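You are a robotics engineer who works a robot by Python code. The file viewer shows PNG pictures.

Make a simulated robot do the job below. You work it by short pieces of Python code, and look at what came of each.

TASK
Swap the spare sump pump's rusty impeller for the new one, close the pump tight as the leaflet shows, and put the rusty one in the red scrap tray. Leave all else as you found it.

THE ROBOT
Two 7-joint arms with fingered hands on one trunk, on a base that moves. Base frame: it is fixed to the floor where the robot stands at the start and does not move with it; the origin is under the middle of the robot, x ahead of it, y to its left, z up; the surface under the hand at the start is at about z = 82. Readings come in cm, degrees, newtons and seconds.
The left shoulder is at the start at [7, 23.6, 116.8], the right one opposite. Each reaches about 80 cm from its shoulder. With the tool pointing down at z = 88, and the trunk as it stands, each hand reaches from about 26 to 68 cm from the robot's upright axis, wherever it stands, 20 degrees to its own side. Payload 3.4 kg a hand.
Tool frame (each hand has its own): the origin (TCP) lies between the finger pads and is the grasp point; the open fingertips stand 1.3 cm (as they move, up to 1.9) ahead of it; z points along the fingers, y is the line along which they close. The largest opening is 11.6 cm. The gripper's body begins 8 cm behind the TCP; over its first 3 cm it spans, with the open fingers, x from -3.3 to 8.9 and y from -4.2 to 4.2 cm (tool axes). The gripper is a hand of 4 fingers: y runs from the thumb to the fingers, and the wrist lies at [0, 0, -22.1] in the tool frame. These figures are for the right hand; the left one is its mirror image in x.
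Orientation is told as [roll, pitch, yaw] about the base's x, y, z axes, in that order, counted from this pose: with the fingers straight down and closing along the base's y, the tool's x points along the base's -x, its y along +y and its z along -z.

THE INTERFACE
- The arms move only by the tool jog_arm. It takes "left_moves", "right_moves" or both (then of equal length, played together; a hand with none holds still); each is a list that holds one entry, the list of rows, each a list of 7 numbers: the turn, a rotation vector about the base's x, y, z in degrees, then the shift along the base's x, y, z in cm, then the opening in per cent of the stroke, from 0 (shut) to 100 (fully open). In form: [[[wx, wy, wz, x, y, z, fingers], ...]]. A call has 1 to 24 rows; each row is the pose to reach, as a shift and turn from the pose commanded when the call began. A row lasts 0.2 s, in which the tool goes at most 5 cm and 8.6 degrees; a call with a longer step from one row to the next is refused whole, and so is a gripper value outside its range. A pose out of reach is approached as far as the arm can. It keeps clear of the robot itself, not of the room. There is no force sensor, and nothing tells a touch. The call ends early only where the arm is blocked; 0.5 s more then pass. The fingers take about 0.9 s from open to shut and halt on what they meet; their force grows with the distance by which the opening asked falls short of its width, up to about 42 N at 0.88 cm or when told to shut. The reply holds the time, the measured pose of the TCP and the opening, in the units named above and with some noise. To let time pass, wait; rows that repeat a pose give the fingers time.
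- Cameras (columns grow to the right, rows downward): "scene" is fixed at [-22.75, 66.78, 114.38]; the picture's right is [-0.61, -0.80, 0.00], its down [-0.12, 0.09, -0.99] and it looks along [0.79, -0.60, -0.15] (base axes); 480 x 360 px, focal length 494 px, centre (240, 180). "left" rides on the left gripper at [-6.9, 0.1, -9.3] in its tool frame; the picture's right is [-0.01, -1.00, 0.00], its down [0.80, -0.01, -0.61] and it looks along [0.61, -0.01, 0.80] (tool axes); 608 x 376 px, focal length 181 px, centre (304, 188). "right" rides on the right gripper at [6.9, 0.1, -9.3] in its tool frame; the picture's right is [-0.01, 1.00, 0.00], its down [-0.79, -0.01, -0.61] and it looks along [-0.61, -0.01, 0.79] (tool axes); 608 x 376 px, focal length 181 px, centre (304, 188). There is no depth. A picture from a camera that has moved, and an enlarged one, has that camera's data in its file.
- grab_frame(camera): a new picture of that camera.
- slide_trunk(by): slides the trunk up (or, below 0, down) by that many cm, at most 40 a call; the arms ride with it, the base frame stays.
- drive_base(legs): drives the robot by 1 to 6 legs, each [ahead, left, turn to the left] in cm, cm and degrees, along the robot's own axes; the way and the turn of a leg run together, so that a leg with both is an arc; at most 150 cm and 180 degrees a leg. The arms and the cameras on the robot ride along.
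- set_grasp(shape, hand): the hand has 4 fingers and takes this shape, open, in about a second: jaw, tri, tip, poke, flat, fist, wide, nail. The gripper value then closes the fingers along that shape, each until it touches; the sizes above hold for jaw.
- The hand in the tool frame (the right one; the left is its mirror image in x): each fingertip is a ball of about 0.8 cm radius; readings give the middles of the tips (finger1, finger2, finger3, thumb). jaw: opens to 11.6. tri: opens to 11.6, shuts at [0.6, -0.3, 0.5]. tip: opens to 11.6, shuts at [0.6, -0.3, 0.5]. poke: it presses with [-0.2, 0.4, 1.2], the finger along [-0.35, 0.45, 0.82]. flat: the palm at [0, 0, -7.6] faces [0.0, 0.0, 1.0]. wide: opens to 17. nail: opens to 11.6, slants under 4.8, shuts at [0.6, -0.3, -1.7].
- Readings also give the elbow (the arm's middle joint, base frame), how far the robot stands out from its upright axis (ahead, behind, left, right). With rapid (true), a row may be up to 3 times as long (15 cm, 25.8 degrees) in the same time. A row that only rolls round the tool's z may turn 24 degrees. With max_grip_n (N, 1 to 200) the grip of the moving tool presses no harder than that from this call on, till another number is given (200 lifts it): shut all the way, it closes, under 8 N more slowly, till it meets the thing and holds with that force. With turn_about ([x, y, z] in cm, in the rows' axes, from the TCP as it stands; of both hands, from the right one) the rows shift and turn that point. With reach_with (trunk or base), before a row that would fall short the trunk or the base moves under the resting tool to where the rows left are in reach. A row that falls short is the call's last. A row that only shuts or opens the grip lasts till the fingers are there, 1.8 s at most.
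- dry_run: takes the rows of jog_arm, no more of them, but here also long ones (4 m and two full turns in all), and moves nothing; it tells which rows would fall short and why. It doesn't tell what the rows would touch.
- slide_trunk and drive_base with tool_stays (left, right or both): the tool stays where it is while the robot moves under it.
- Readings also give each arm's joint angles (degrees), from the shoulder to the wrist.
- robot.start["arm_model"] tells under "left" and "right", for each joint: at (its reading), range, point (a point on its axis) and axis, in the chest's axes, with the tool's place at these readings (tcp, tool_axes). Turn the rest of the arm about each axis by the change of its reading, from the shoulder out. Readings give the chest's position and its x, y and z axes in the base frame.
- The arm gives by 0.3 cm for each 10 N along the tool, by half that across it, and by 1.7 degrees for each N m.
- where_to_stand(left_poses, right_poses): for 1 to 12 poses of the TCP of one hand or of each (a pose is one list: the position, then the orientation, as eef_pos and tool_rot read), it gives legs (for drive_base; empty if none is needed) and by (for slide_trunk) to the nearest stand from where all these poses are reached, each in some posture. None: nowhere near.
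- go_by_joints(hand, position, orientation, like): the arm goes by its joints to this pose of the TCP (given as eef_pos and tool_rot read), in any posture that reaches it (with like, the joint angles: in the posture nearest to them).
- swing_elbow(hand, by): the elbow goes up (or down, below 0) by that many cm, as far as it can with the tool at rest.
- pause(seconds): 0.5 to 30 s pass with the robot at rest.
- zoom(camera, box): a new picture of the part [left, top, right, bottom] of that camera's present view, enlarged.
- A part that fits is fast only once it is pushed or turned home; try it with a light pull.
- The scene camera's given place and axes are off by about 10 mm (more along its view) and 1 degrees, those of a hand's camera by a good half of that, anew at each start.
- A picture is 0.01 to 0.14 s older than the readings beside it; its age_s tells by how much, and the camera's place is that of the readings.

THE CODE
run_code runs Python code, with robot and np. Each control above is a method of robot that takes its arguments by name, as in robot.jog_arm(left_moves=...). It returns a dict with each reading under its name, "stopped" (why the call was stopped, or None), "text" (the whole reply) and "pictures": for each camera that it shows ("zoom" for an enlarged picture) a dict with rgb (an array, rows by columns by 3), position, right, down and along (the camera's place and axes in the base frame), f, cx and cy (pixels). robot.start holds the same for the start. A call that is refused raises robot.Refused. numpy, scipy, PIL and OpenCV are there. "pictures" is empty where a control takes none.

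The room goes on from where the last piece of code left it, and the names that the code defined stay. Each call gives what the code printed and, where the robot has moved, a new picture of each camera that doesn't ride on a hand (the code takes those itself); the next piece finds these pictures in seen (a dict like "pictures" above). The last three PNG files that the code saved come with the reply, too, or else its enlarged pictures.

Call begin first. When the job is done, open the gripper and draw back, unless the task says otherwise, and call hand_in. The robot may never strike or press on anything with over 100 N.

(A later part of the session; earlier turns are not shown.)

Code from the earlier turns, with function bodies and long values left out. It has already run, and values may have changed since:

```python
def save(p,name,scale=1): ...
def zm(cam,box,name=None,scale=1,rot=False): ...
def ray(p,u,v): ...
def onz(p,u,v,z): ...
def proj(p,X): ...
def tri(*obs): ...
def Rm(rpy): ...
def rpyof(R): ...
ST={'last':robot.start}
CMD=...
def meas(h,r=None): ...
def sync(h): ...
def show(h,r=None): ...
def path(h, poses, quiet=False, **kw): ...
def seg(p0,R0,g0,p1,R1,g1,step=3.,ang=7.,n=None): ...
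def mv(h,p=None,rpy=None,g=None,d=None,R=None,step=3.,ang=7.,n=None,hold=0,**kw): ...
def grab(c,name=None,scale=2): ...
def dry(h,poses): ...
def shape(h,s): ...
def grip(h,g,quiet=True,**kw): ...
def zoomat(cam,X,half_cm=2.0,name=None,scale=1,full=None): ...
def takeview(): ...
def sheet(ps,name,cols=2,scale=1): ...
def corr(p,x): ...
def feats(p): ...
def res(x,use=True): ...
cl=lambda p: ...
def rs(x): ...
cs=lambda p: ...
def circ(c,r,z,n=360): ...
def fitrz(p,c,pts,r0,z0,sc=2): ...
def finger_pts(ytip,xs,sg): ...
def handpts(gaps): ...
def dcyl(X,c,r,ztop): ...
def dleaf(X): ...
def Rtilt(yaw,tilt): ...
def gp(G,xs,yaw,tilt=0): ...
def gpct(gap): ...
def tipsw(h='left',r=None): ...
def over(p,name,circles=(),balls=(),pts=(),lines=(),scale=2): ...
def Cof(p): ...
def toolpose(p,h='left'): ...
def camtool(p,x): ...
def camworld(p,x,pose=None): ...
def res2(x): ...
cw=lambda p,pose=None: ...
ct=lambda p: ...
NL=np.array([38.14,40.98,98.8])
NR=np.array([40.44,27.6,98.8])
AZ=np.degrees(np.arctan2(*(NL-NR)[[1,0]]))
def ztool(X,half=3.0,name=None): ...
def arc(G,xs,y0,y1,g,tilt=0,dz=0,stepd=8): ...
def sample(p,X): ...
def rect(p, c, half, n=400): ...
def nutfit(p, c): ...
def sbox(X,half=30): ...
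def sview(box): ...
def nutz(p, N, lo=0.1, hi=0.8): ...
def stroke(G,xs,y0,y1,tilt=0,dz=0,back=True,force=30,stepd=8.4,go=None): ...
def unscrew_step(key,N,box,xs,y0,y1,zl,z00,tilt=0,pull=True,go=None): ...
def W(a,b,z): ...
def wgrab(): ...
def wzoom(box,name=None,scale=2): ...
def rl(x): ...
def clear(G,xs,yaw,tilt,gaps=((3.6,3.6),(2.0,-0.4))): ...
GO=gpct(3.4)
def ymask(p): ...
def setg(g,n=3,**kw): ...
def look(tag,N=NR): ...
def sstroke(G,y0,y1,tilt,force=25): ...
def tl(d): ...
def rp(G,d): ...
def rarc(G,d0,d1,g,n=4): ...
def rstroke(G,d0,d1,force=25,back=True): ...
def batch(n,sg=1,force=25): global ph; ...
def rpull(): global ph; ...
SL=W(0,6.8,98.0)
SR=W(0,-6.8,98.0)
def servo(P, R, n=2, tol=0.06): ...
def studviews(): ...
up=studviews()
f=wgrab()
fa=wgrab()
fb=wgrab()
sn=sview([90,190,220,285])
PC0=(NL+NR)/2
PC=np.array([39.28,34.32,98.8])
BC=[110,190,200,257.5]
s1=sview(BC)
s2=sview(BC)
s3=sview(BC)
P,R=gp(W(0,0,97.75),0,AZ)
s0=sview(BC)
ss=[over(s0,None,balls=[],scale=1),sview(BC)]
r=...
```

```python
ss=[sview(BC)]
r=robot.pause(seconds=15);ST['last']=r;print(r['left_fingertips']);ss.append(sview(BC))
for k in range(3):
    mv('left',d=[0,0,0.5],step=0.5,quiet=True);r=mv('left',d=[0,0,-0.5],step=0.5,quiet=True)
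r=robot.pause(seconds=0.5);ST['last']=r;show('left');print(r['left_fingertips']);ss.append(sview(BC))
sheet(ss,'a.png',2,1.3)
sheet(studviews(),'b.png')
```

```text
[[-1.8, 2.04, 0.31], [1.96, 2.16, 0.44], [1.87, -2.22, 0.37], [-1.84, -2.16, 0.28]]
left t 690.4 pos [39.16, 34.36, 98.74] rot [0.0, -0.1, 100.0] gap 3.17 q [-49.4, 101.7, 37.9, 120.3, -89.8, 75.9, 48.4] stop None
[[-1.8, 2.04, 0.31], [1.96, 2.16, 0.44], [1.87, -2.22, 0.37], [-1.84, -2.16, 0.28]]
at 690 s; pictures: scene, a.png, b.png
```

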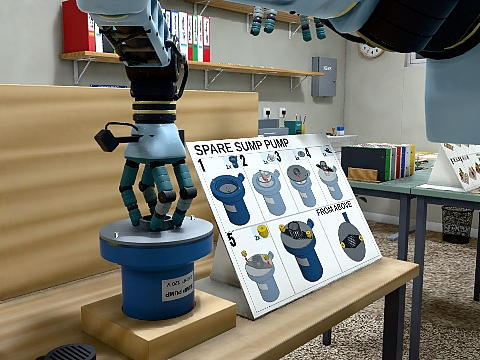

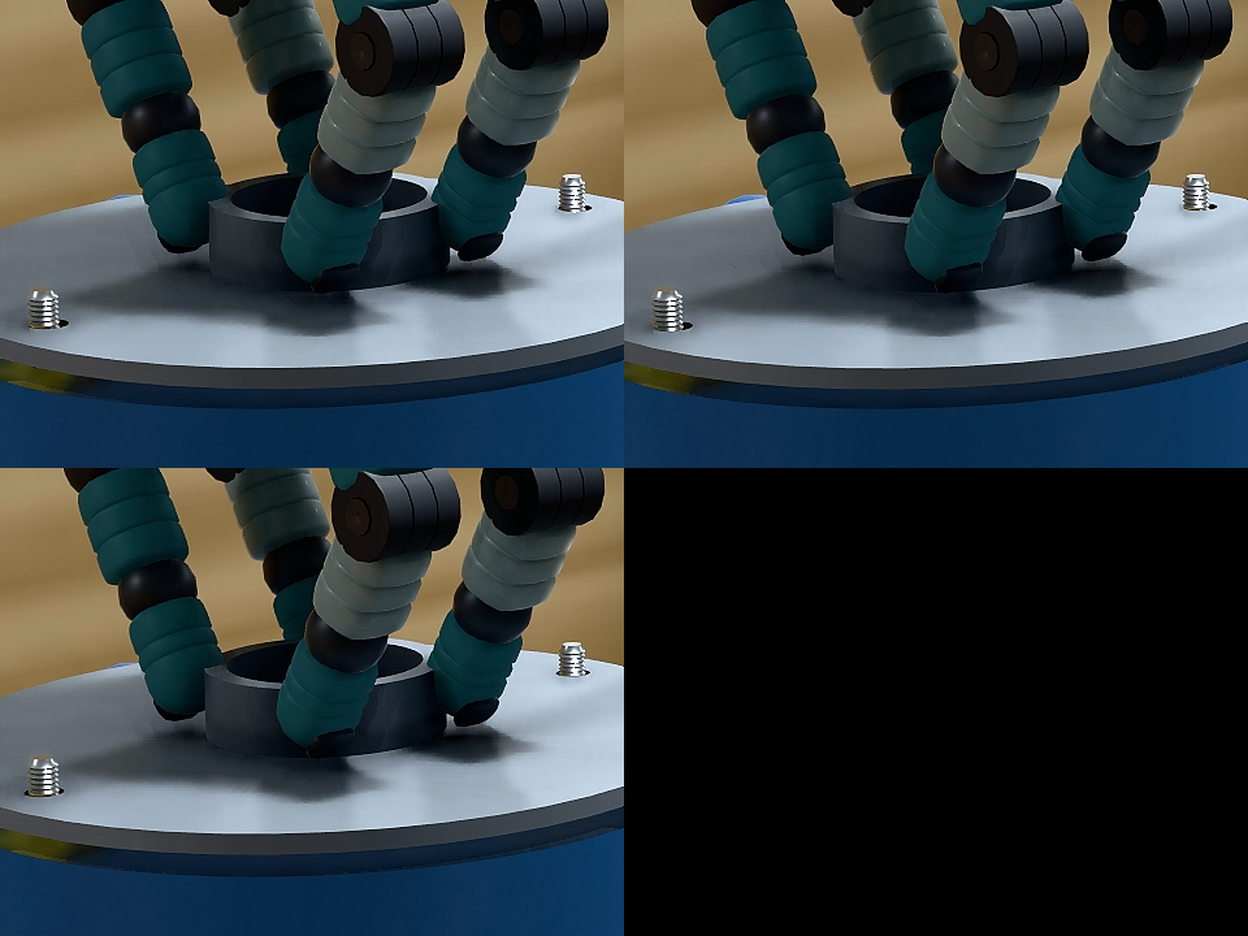

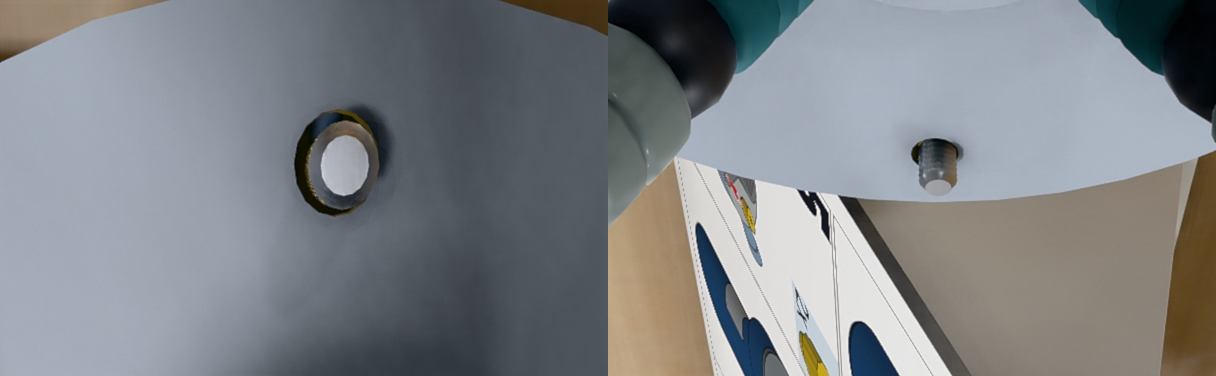

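```python
ref_cov=studviews();COV_POSE=toolpose(wgrab());print(COV_POSE[0],rpyof(COV_POSE[1]))
SPC=W(17.5,12.5,82.1);R=Rm([0,0,AZ])
print(dry('left',[(W(0,0,102),R),(W(17.5,12.5,102),R),(SPC+[0,0,1.6],R)])['text'])
mv('left',d=[0,0,1.4],step=0.3,hold=1);up_cov=studviews()
mv('left',d=[0,0,2.4],step=0.5,hold=1)
save(sview([90,170,220,267]),'a.png',2);sheet(up_cov,'b.png');print(ST['last']['left_fingertips'])
```

```text
[39.18 34.34 98.75] [  0.06  -0.15 100.04]
left hand would fall short: row 3 (row 3: joint 1, 2 at its end (1 is at the shoulder); short by 11.5 cm and 0.0 degrees; another posture of the arm reaches the last pose; with reach_with the robot looks for a place from which the rows are in reach)
left fingertips at the last pose, as now bent (base frame): [[51.9, 51.1, 83.5], [52.6, 47.3, 83.4], [56.8, 48.1, 83.4], [56.1, 51.8, 83.5]]
left t 693.2 pos [39.22, 34.36, 100.1] rot [0.0, -0.1, 100.0] gap 3.17 q [-47.3, 101.2, 38.7, 120.6, -88.5, 78.4, 48.1] stop None
left t 695.1 pos [39.28, 34.24, 102.45] rot [0.0, -0.1, 100.0] gap 3.17 q [-44.2, 100.7, 39.9, 121.0, -86.2, 82.2, 47.9] stop None
[[-1.8, 2.04, 0.31], [1.96, 2.16, 0.44], [1.87, -2.22, 0.37], [-1.84, -2.16, 0.28]]
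at 695 s; pictures: scene, a.png, b.png
```

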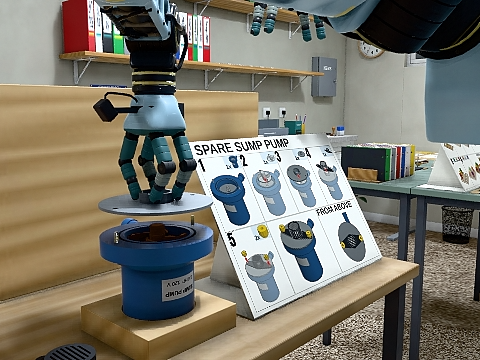

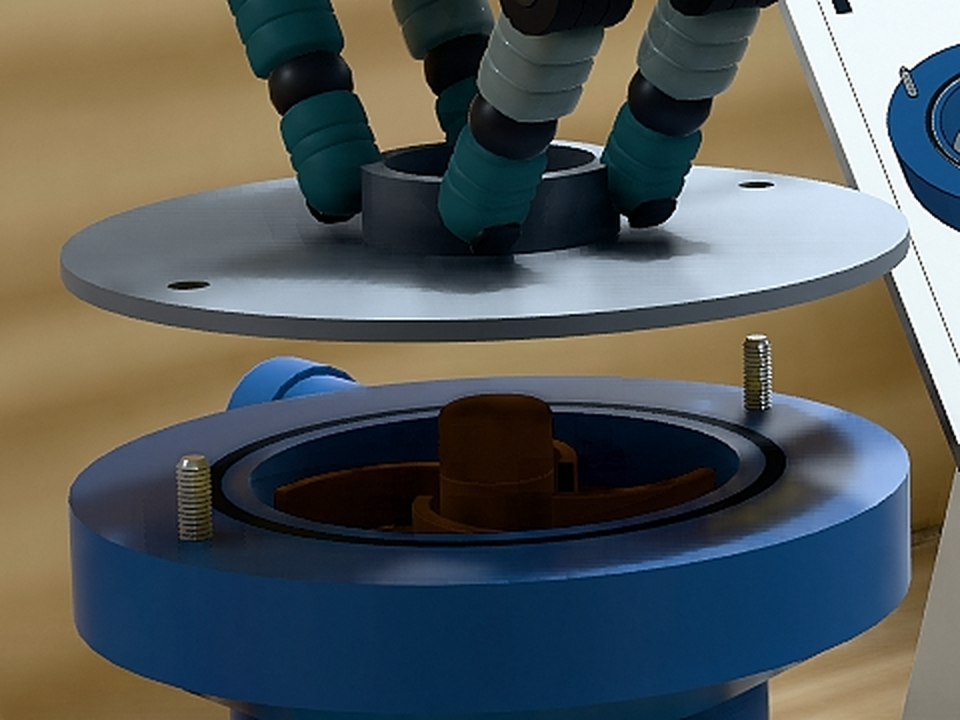

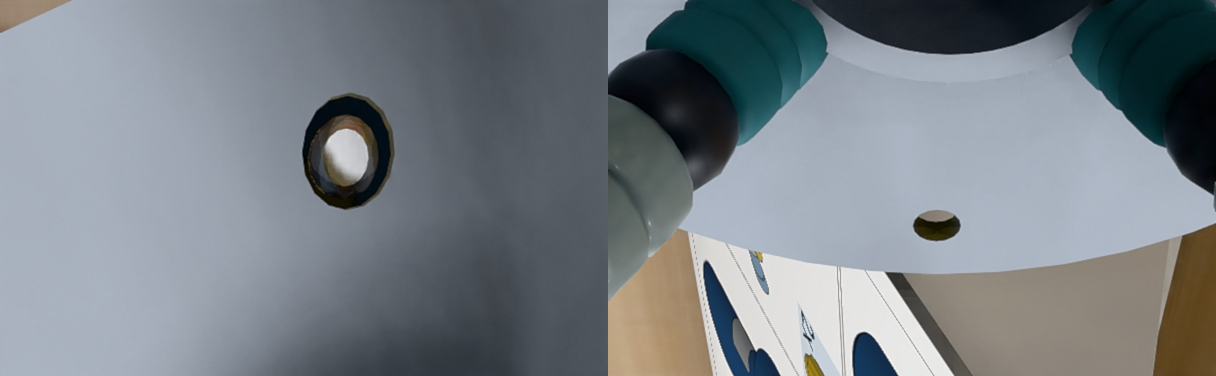

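```python
sync('right');CMD['right']['g']=100.
print(dry('right',[(np.array([40,-10,138.]),CMD['right']['R'])])['text'])
mv('right',[40,-10,138])
mv('left',W(6,10,103),step=1.5,quiet=True);mv('left',W(17.5,12.5,103),step=1.5)
print(ST['last']['left_elbow'],ST['last']['left_fingertips'],ST['last']['chest position'])
f=wgrab();over(cw(f),'a.png',[(SPC,8.03,82.1)])
print(dry('left',[(SPC+[0,0,12],R)])['text'])
```

```text
every row is in reach
right fingertips at the last pose, as now bent (base frame): [[38.0, -3.5, 137.6], [41.8, -3.5, 137.6], [41.7, -16.7, 137.6], [37.9, -16.7, 137.6]]
right t 698.0 pos [39.83, -10.19, 138.11] rot [-0.1, 0.0, 0.0] gap 11.6 q [148.3, 22.0, -107.0, 73.7, -39.8, 111.5, 143.3] stop None
left t 702.6 pos [54.43, 49.48, 103.14] rot [0.1, -0.1, 100.0] gap 3.17 q [-62.0, 129.8, 35.8, 56.8, -57.1, 75.0, 3.6] stop None
[24.64, 43.2, 131.58] [[-1.8, 2.04, 0.31], [1.96, 2.16, 0.44], [1.87, -2.22, 0.37], [-1.84, -2.16, 0.28]] [0.47, 0.16, 124.95]
left hand would fall short: row 1 (row 1: joint 1, 2 at its end (1 is at the shoulder); short by 1.2 cm and 0.0 degrees; another posture of the arm reaches the last pose; with reach_with the robot looks for a place from which the rows are in reach)
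left fingertips at the last pose, as now bent (base frame): [[51.9, 51.1, 93.9], [52.6, 47.3, 93.8], [56.8, 48.1, 93.8], [56.1, 51.8, 93.9]]
at 703 s; pictures: scene, a.png
```

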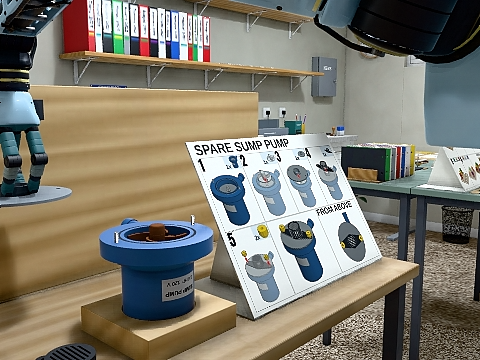

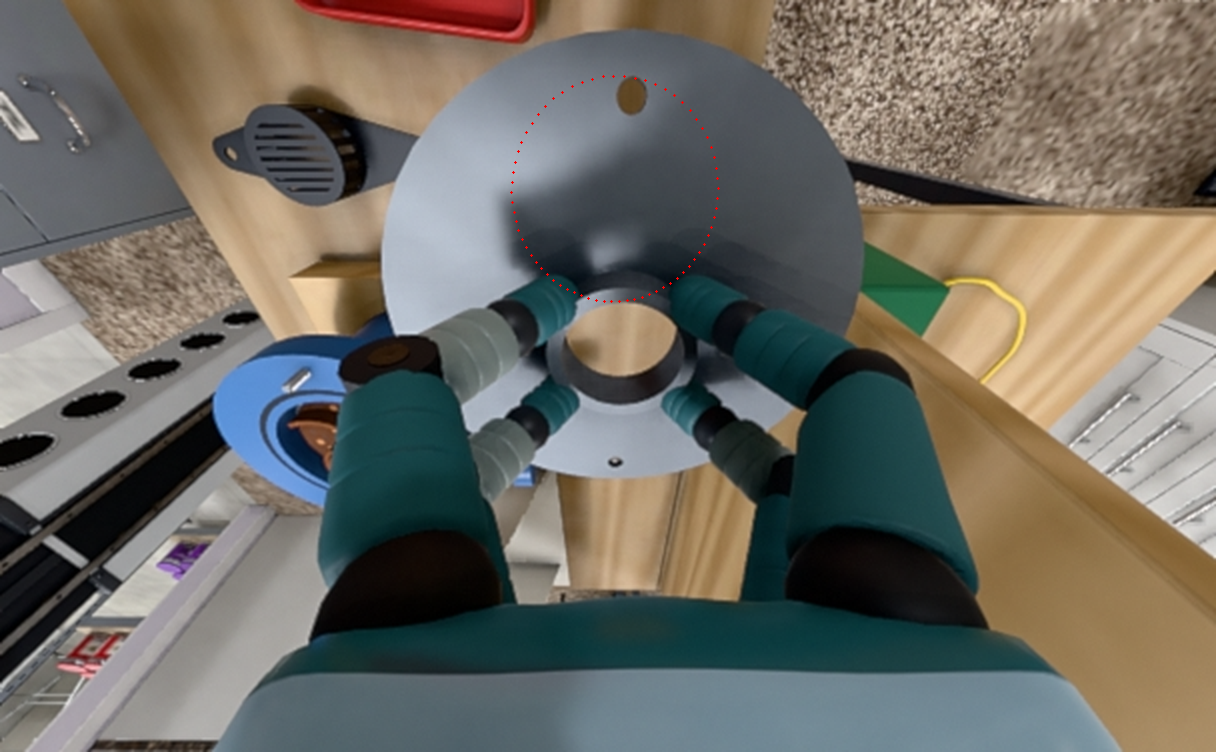

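```python
def trunk(by,**kw):
    r=robot.slide_trunk(by=by,**kw);ST['last']=r
    for h in ('left','right'):
        if kw.get('tool_stays') not in (h,'both'): CMD[h]['p']=CMD[h]['p']+[0,0,by]
    if r['stopped']: print(r['text'])
    show('left');print(CMD['left']['p'],r['chest position'],r['right_eef_pos']);return r
trunk(-6);print(ST['last']['left_fingertips'])
trunk(-10.5);print(ST['last']['left_fingertips'])
f=wgrab();over(cw(f),'a.png',[(SPC,8.03,82.1)])
print(dry('left',[(SPC+[0,0,1.5],R)])['text'])
```

```text
left t 704.1 pos [54.39, 49.44, 97.12] rot [0.0, -0.1, 100.0] gap 3.18 q [-61.6, 130.2, 34.5, 56.8, -56.1, 74.4, 3.3] stop None
[54.41 49.6  97.  ] [0.33, 0.17, 119.1] [39.8, -10.25, 132.13]
[[-1.8, 2.04, 0.31], [2.0, 2.0, 0.31], [1.87, -2.22, 0.37], [-1.84, -2.16, 0.28]]
left t 706.2 pos [54.32, 49.51, 86.63] rot [0.0, -0.1, 100.0] gap 3.18 q [-61.9, 130.3, 34.6, 56.5, -56.1, 74.4, 3.2] stop None
[54.41 49.6  86.5 ] [0.41, 0.17, 108.76] [39.84, -10.26, 121.71]
[[-1.8, 2.04, 0.31], [2.0, 2.0, 0.31], [1.87, -2.22, 0.37], [-1.84, -2.16, 0.28]]
every row is in reach
left fingertips at the last pose, as now bent (base frame): [[51.9, 51.1, 83.4], [52.6, 47.3, 83.4], [56.8, 48.1, 83.3], [56.0, 51.8, 83.4]]
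at 706 s; pictures: scene, a.png
```

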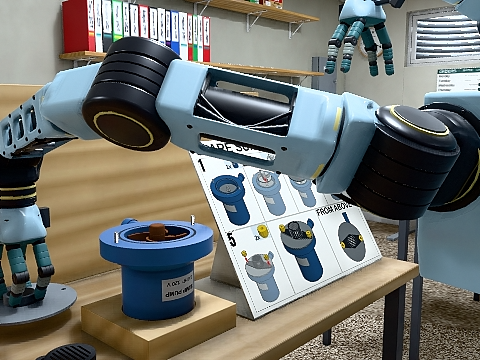

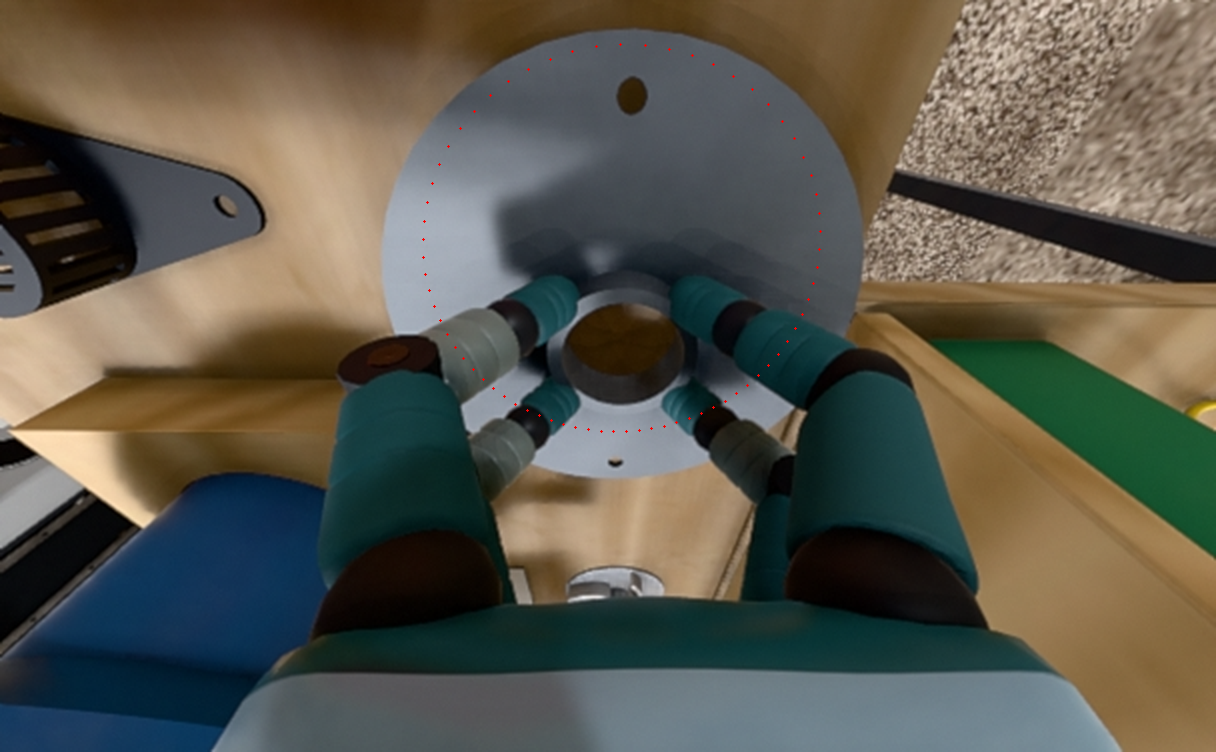

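```python
for zc_ in (84.8,84.3,84.0,83.75):
    mv('left',[*CMD['left']['p'][:2],zc_],step=0.6,hold=1,quiet=True);print(zc_,toolpose(wgrab())[0],ST['last']['left_eef_pos'])
save(sview([0,255,100,330]),'a.png',2)
```

```text
84.8 [54.26 49.57 84.88] [54.31, 49.6, 84.93]
84.3 [54.29 49.62 84.41] [54.33, 49.51, 84.45]
84.0 [54.26 49.63 83.99] [54.33, 49.61, 83.99]
83.75 [54.35 49.58 83.89] [54.31, 49.54, 83.9]
at 711 s; pictures: scene, a.png
```

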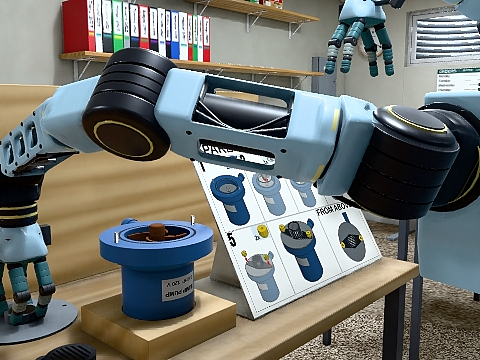

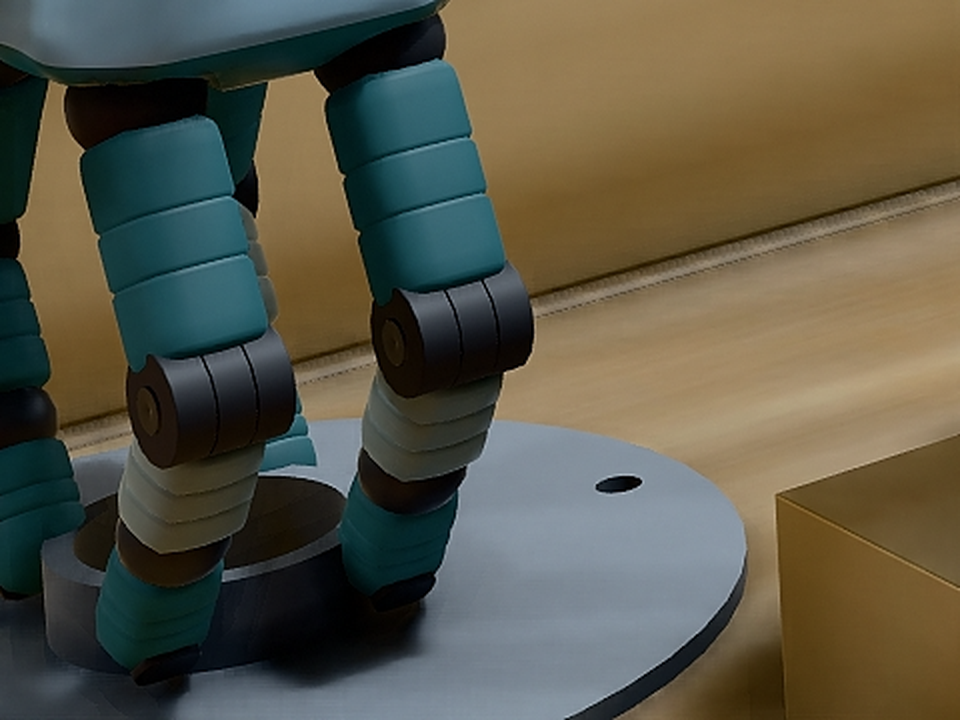

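```python
COV_PARK=(CMD['left']['p'].copy(),CMD['left']['R'].copy());fa=wgrab()
setg(gpct(5.8),5);robot.pause(seconds=0.7);fb=wgrab();print(toolpose(fb)[0])
mv('left',d=[0,0,3],step=1,quiet=True);fc_=wgrab()
trunk(18)
mv('left',W(4,6,108),[0,-10,AZ],quiet=True)
mv('left',W(0,-0.5,106),[0,-25,AZ],hold=1)
sheet([fa,fb,fc_,wgrab()],'a.png')
I1=zoomat('left',W(0,0,96),6,'b.png',2)
```

```text
[54.23 49.56 83.79]
left t 717.8 pos [54.19, 49.66, 104.88] rot [0.0, -0.1, 100.0] gap 5.85 q [-61.6, 130.1, 34.9, 56.4, -56.4, 74.9, 3.2] stop None
[ 54.41  49.6  104.75] [0.31, 0.17, 126.46] [39.86, -10.22, 139.49]
left t 721.7 pos [39.21, 34.01, 106.19] rot [0.0, -25.1, 100.0] gap 5.85 q [-36.2, 134.1, 26.2, 120.7, -79.8, 80.4, 62.5] stop None
at 722 s; pictures: scene, a.png, b.png
```

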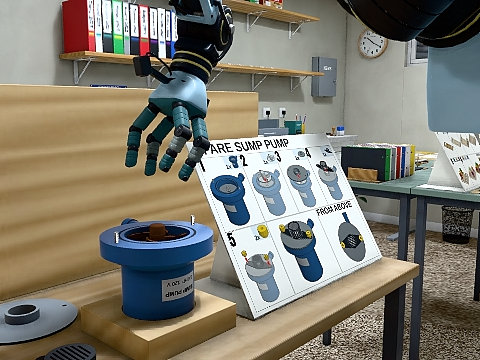

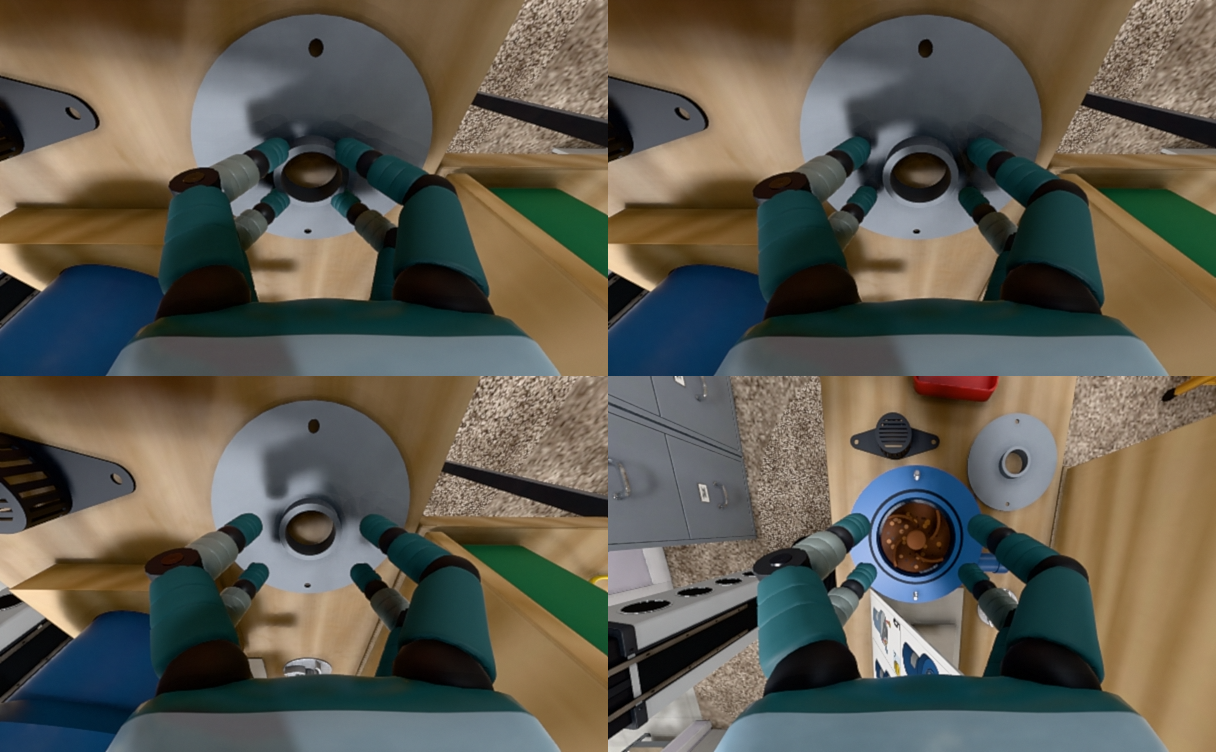

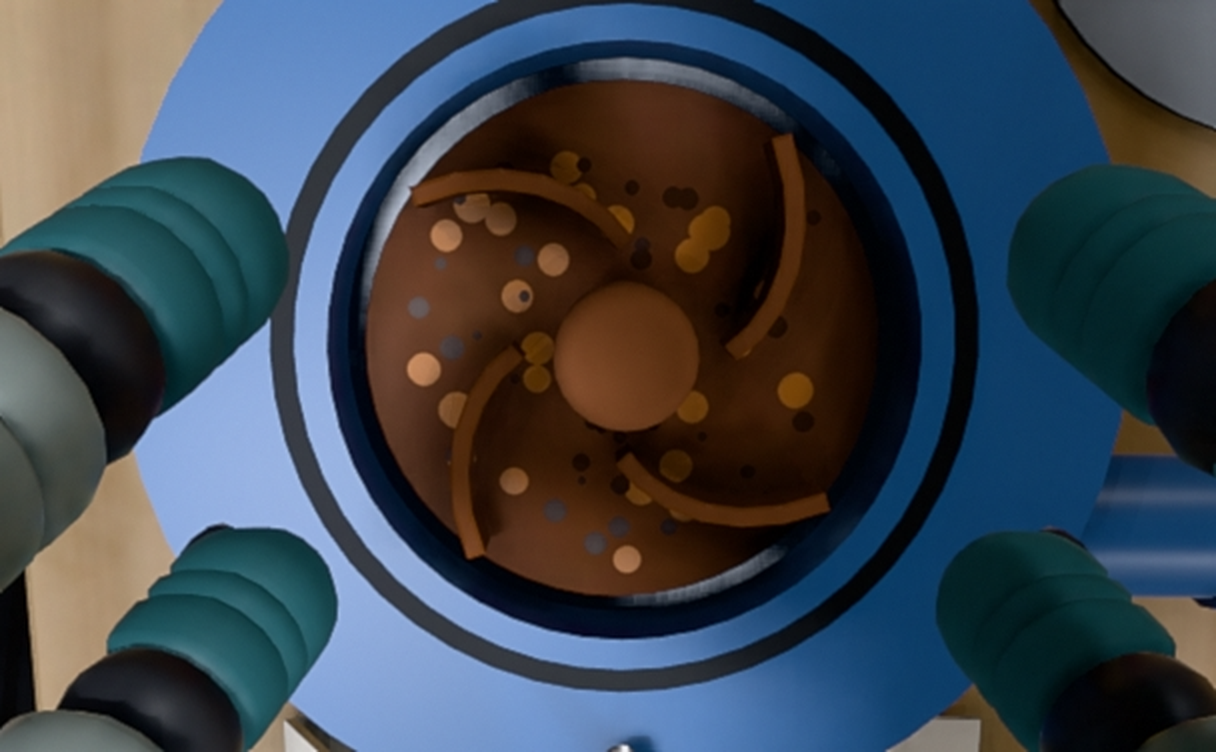

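```python
si=sview([115,205,195,265]);save(si,'a.png',2)
I1c=cw(I1)
for zz in (95.6,96.0):
    pts=[onz(I1c,u/2,v/2,zz) for u,v in [(412,193),(783,136),(828,503),(476,555)]];c=np.mean(pts,0)
    print(zz,c,[(round(np.linalg.norm(p-c),2),round((np.degrees(np.arctan2(*(p-c)[[1,0]]))-AZ)%90,1)) for p in pts],[proj(si,p)*2 for p in pts])
print('hub',onz(I1c,626.5/2,357/2,97.5))
print('cavity',fitrz(I1c,PC,[(328,335),(921,340),(625,40),(625,638)],4.6,96.57))
print('disc',fitrz(I1c,PC,[(366,330),(879,340),(625,80),(625,597)],4.2,94.7))
```

```text
95.6 [39.2  34.29 95.6 ] [(np.float64(4.26), np.float64(54.1)), (np.float64(4.23), np.float64(54.4)), (np.float64(4.26), np.float64(54.3)), (np.float64(4.24), np.float64(54.3))] [array([519.05, 513.26]), array([146.38, 431.18]), array([498.11, 323.93]), array([863.26, 395.4 ])]
96.0 [39.19 34.32 96.  ] [(np.float64(4.18), np.float64(54.1)), (np.float64(4.15), np.float64(54.4)), (np.float64(4.18), np.float64(54.3)), (np.float64(4.17), np.float64(54.3))] [array([516.45, 477.73]), array([150.21, 398.69]), array([496.12, 295.25]), array([855.14, 364.23])]
hub [39.17 34.36 97.5 ]
cavity (array([ 4.89, 95.48]), array([5.1, 5. , 1.9, 2.2]))
disc (array([ 4.41, 94.53]), array([5.8, 5.5, 2.2, 2.1]))
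at 722 s; pictures: a.png
```

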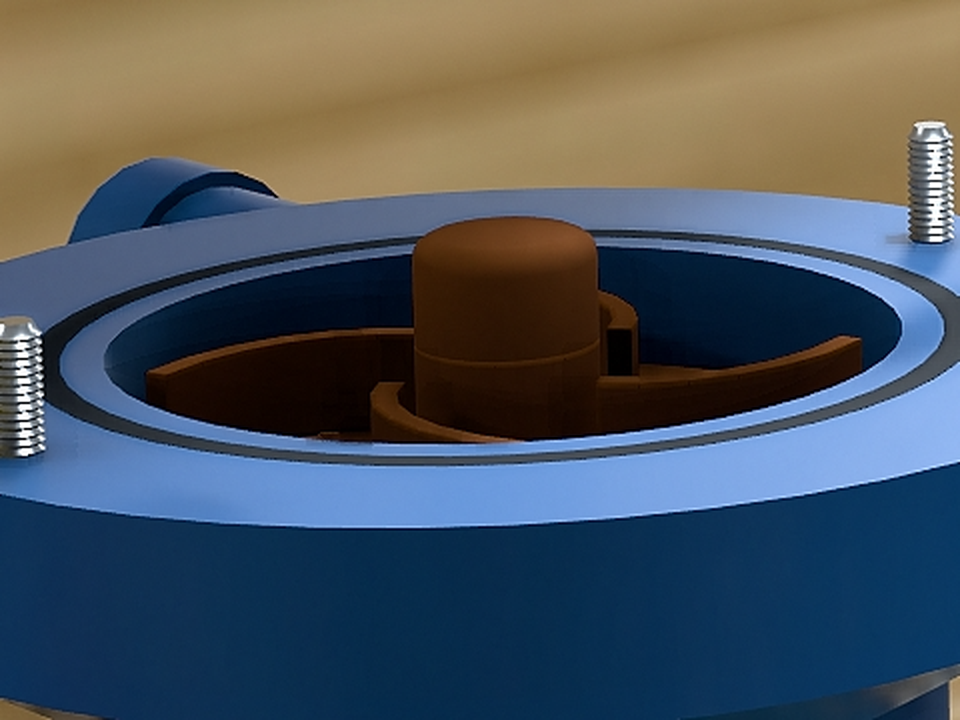

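```python
PC=np.array([39.24,34.33,98.8])
YI=AZ+55-180;TI=-25
mv('left',W(-2,3,110),[0,-20,40],g=GO,quiet=True)
P,R=gp(W(0,0,103),1.9,YI,TI);mv('left',P,R=R,quiet=True)
P,R=gp(W(0,0,98.6),1.9,YI,TI);servo(P,R);show('left')
z=ztool([1.9,0,1],4.5);over(cw(z),'a.png',[(PC,1.08,97.5),(PC,4.65,96.57)],[],[W(0,0,97.75),W(0,0,96.8)])
```

```text
at [40.57 33.64 99.92] err [-0.04 -0.04  0.06] [ -0.3  -25.1  -24.71]
left t 728.9 pos [40.54, 33.59, 99.88] rot [-0.3, -25.1, -24.7] gap 3.44 q [24.0, 104.3, -43.4, 131.1, -97.4, 42.5, -78.3] stop None
at 729 s; pictures: scene, a.png
```

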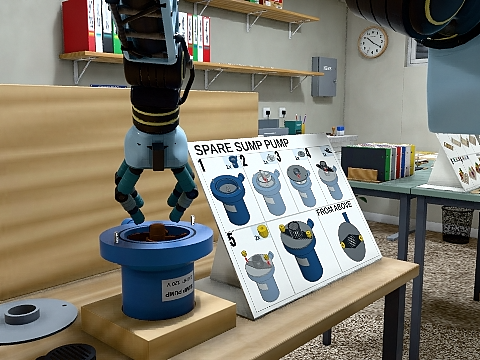

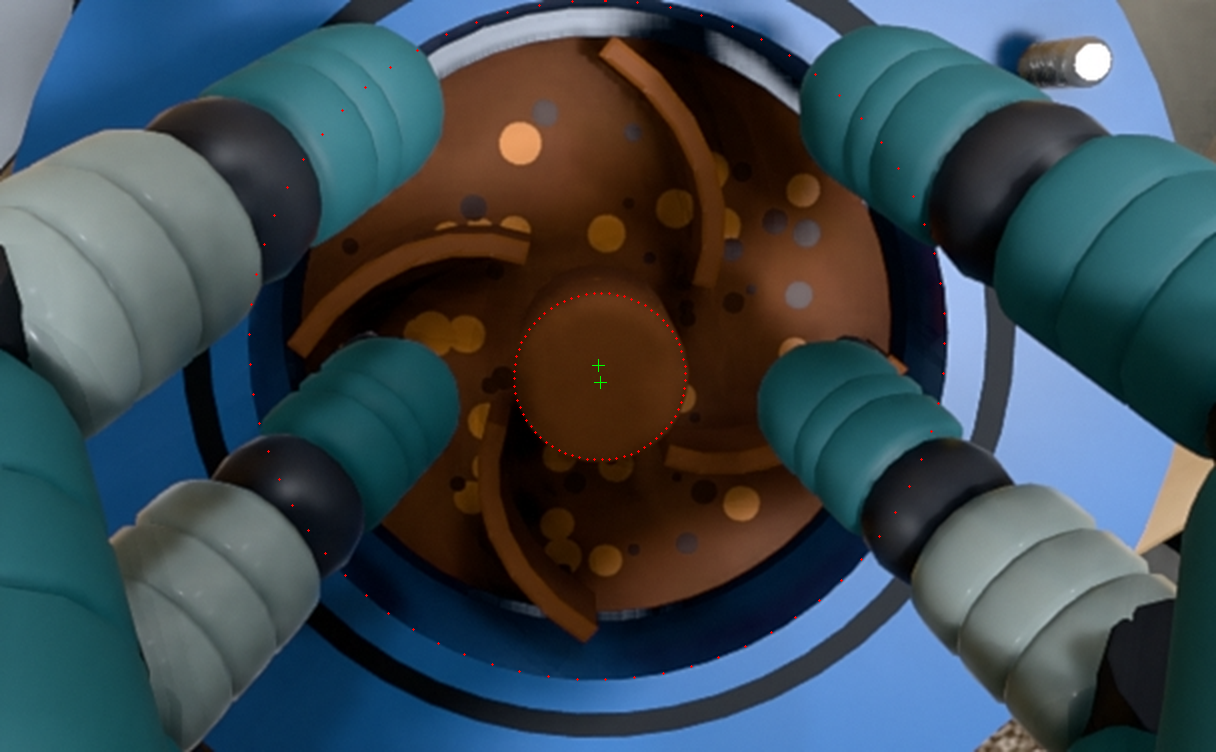

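```python
mv('left',d=[0,0,-1.75],step=0.5,hold=1);print(tipsw())
GH=gpct(1.1)
r=setg(GH,6,max_grip_n=25);robot.pause(seconds=0.5);r=setg(GH,1);show('left');print(r['left_fingertips'])
OLD_POSE=toolpose(wgrab());OLD_CMD=(CMD['left']['p'].copy(),CMD['left']['R'].copy())
zo=ztool([1.9,0,1],4.5);sa=sview([115,195,205,262])
r=mv('left',d=[0,0,0.8],step=0.2,hold=1);print(r['left_fingertips'])
zo2=ztool([1.9,0,1],4.5);sb=sview([115,195,205,262])
sheet([zo,zo2],'a.png');sheet([sa,sb],'b.png',2,1.3)
```

```text
left t 730.3 pos [40.6, 33.71, 98.21] rot [-0.3, -25.2, -24.7] gap 3.44 q [22.3, 102.3, -44.7, 130.2, -101.1, 41.2, -76.9] stop None
[[43.46 35.23 98.69]
 [40.28 36.64 96.99]
 [38.12 32.1  97.01]
 [41.32 30.63 98.55]]
left t 737.3 pos [40.56, 33.65, 98.16] rot [-0.3, -25.2, -24.7] gap 1.66 q [22.3, 102.5, -44.8, 130.1, -101.0, 41.0, -77.1] stop None
[[-1.96, 0.3, -0.13], [1.82, 1.6, 0.45], [1.91, -1.44, 0.37], [-1.86, -0.72, 0.11]]
left t 738.7 pos [40.67, 33.66, 98.91] rot [-0.3, -25.2, -24.7] gap 1.66 q [23.0, 103.1, -44.0, 130.5, -99.5, 41.8, -77.6] stop None
[[-1.96, 0.3, -0.13], [1.82, 1.6, 0.45], [1.91, -1.44, 0.37], [-1.86, -0.72, 0.11]]
at 739 s; pictures: scene, a.png, b.png
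```

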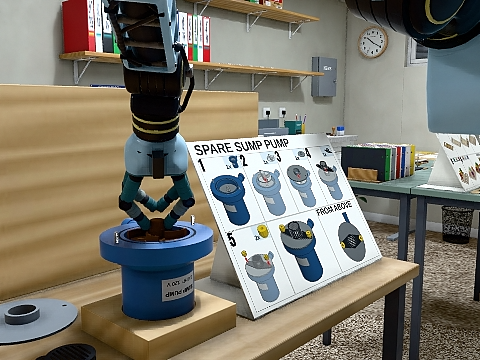

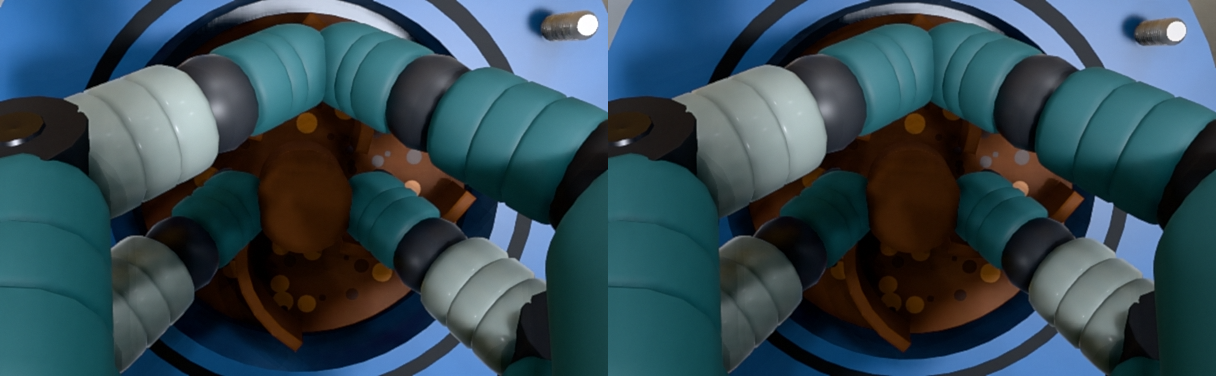

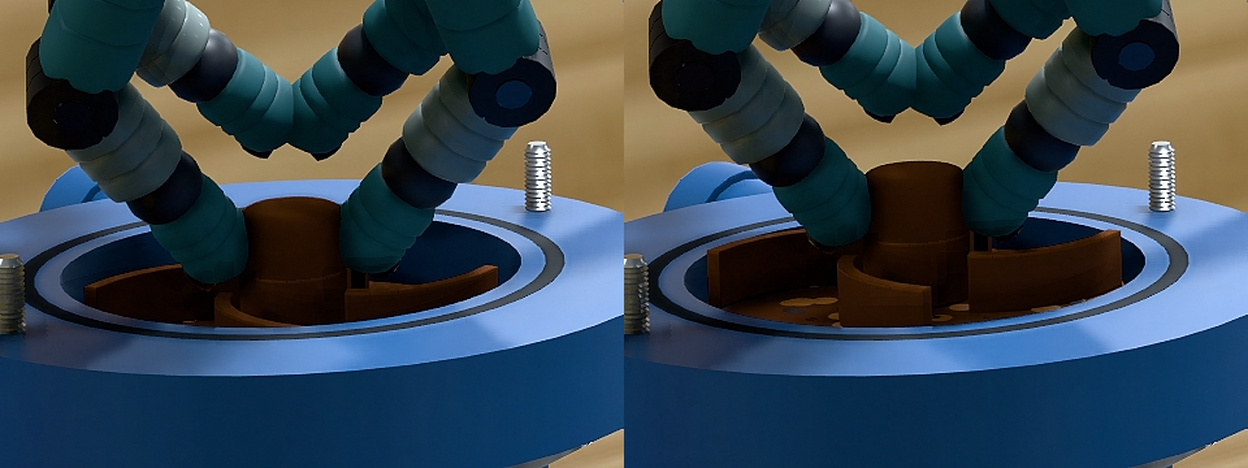

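```python
mv('left',d=[0,0,2.4],step=0.4,quiet=True);mv('left',d=[0,0,3],step=1,hold=1)
sb=sview([105,165,215,255]);save(sb,'b.png',2)
P,R=gp(W(3,15,105),1.9,YI+15,TI);mv('left',P,R=R,step=2,quiet=True)
P,R=gp(W(6,29,101),1.9,AZ-90,TI);mv('left',P,R=R,step=2,hold=1);print(ST['last']['left_elbow'],ST['last']['left_fingertips'])
f=wgrab();over(cw(f),'a.png',[(W(6,29,0),4.3,82.4)],pts=[W(6,29,82.4)])
print(dry('left',[gp(W(6,29,85),1.9,AZ-90,TI)])['text'])
```

```text
left t 741.7 pos [40.64, 33.6, 104.23] rot [-0.4, -25.2, -24.8] gap 1.66 q [28.1, 108.5, -39.6, 132.6, -88.1, 46.6, -81.7] stop None
left t 746.2 pos [41.66, 64.41, 102.34] rot [-0.4, -25.3, 10.2] gap 1.66 q [30.7, 106.0, -53.4, 84.7, -67.6, 45.4, -102.2] stop None
[5.64, 50.53, 132.22] [[-1.96, 0.3, -0.13], [1.93, 1.57, 0.39], [1.91, -1.44, 0.37], [-1.86, -0.72, 0.11]]
every row is in reach
left fingertips at the last pose, as now bent (base frame): [[43.2, 64.8, 87.3], [39.9, 65.4, 85.2], [40.4, 62.5, 85.2], [43.5, 63.8, 87.2]]
at 746 s; pictures: scene, b.png, a.png
```

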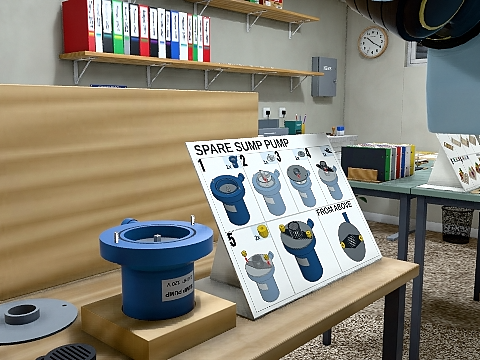

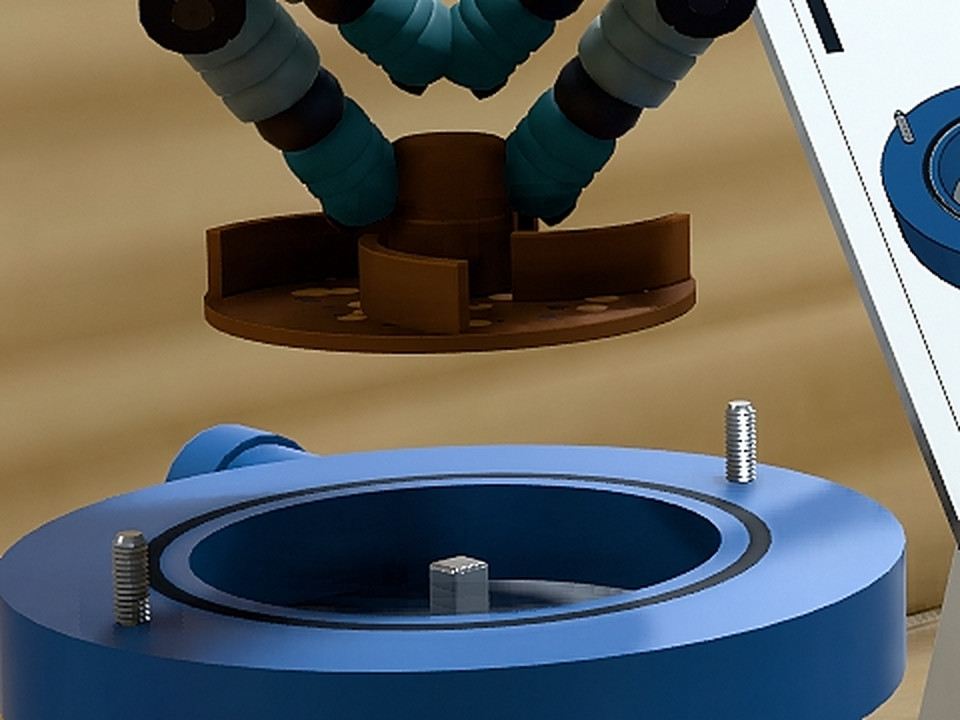

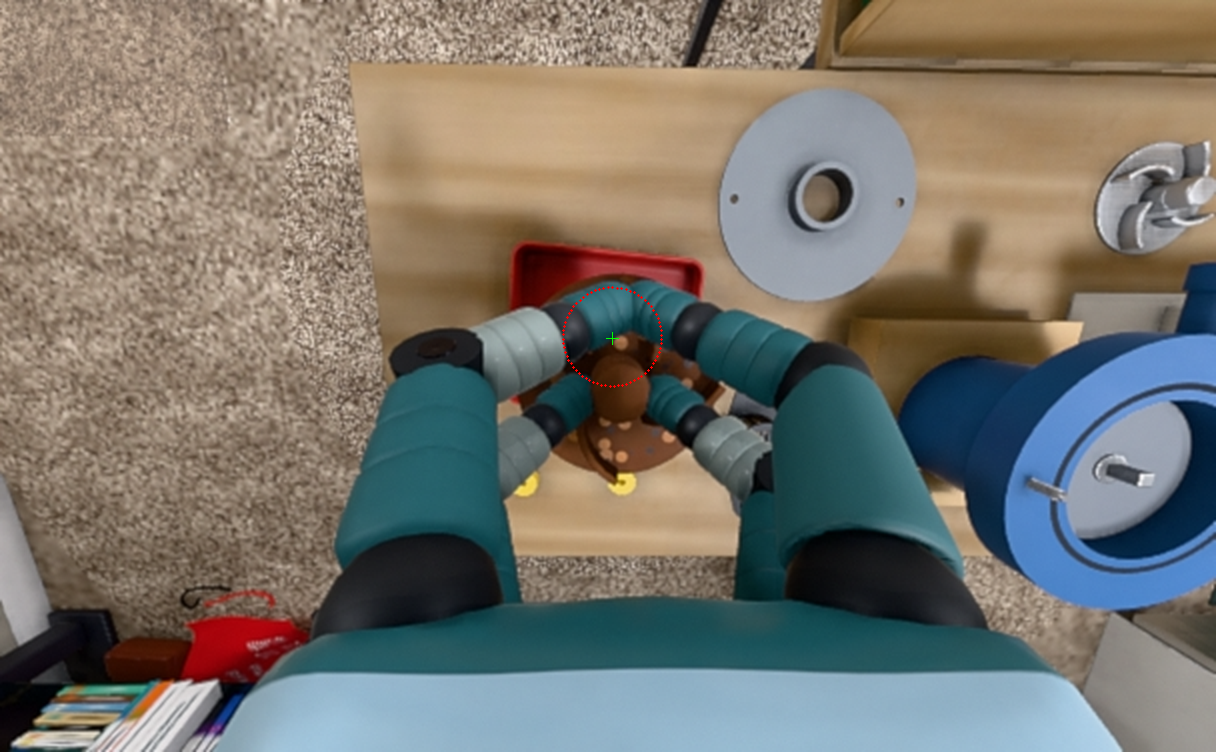

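```python
P,R=gp(W(6.2,29.3,90),1.9,AZ-90,TI);mv('left',P,R=R,step=2,hold=1);fa=wgrab()
over(cw(fa),'a.png',[(W(6.2,29.3,0),4.3,82.4),(W(6.2,29.3,0),4.3,86)])
```

```text
left t 748.1 pos [41.79, 64.57, 91.29] rot [-0.2, -25.3, 10.1] gap 1.66 q [25.9, 94.0, -59.3, 76.0, -68.6, 34.0, -106.3] stop None
at 748 s; pictures: scene, a.png
```

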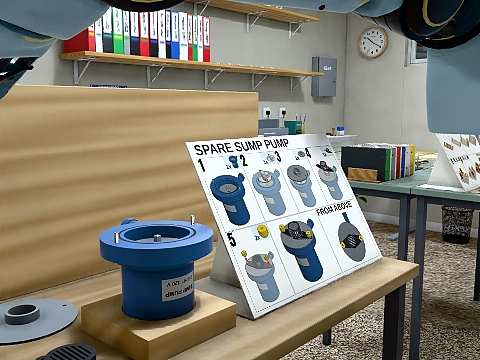

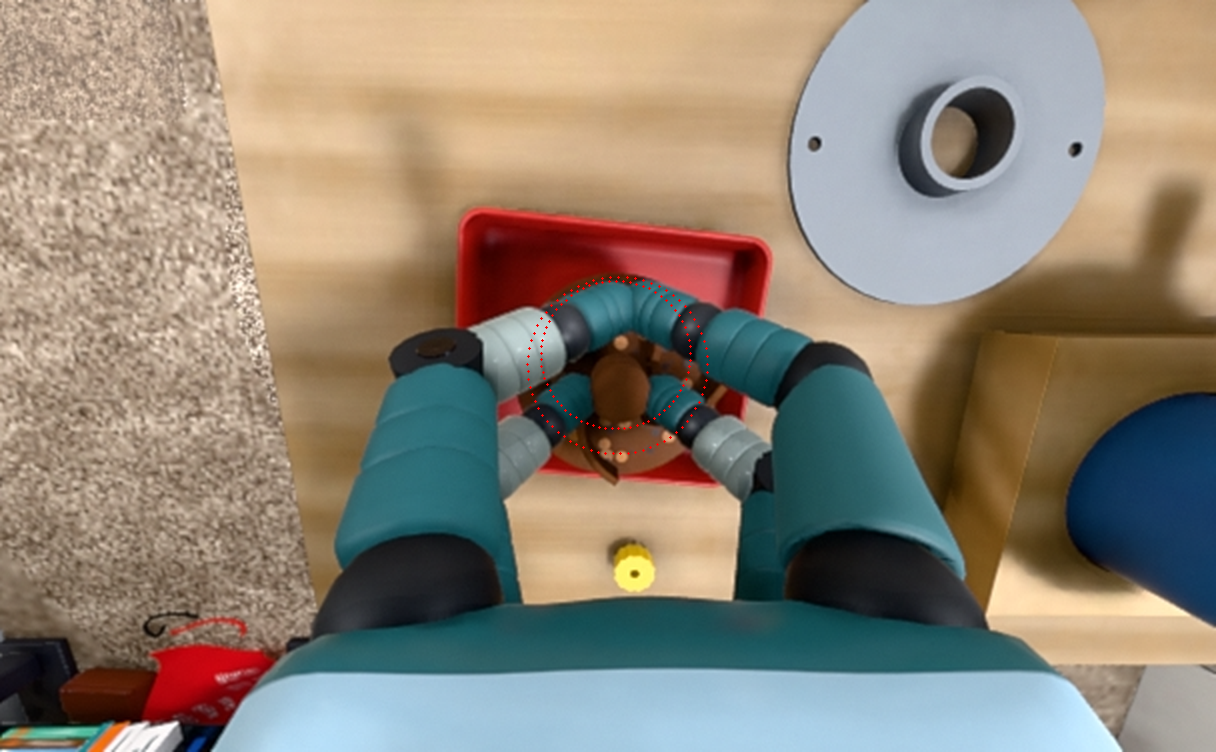

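```python
for zz in (86,85.2,84.9,84.6):
    P,R=gp(W(6.4,29.3,zz),1.9,AZ-90,TI);mv('left',P,R=R,step=1,hold=1,quiet=True);print(zz,(toolpose(wgrab())[0]-P))
fa=wgrab()
setg(GO,5);robot.pause(seconds=0.8);fb=wgrab()
mv('left',d=[0,0,4],step=1,quiet=True);fc_=wgrab();mv('left',d=[0,0,14],step=3)
sheet([fa,fb,fc_,wgrab()],'a.png')
```

```text
86 [-0.    0.14  0.  ]
85.2 [-0.08  0.08  0.09]
84.9 [-0.04  0.13 -0.01]
84.6 [-0.03  0.05  0.05]
left t 758.2 pos [41.96, 64.62, 103.81] rot [-0.4, -25.3, 10.1] gap 3.46 q [29.8, 106.3, -50.4, 83.8, -67.3, 47.9, -102.5] stop None
at 758 s; pictures: scene, a.png
```

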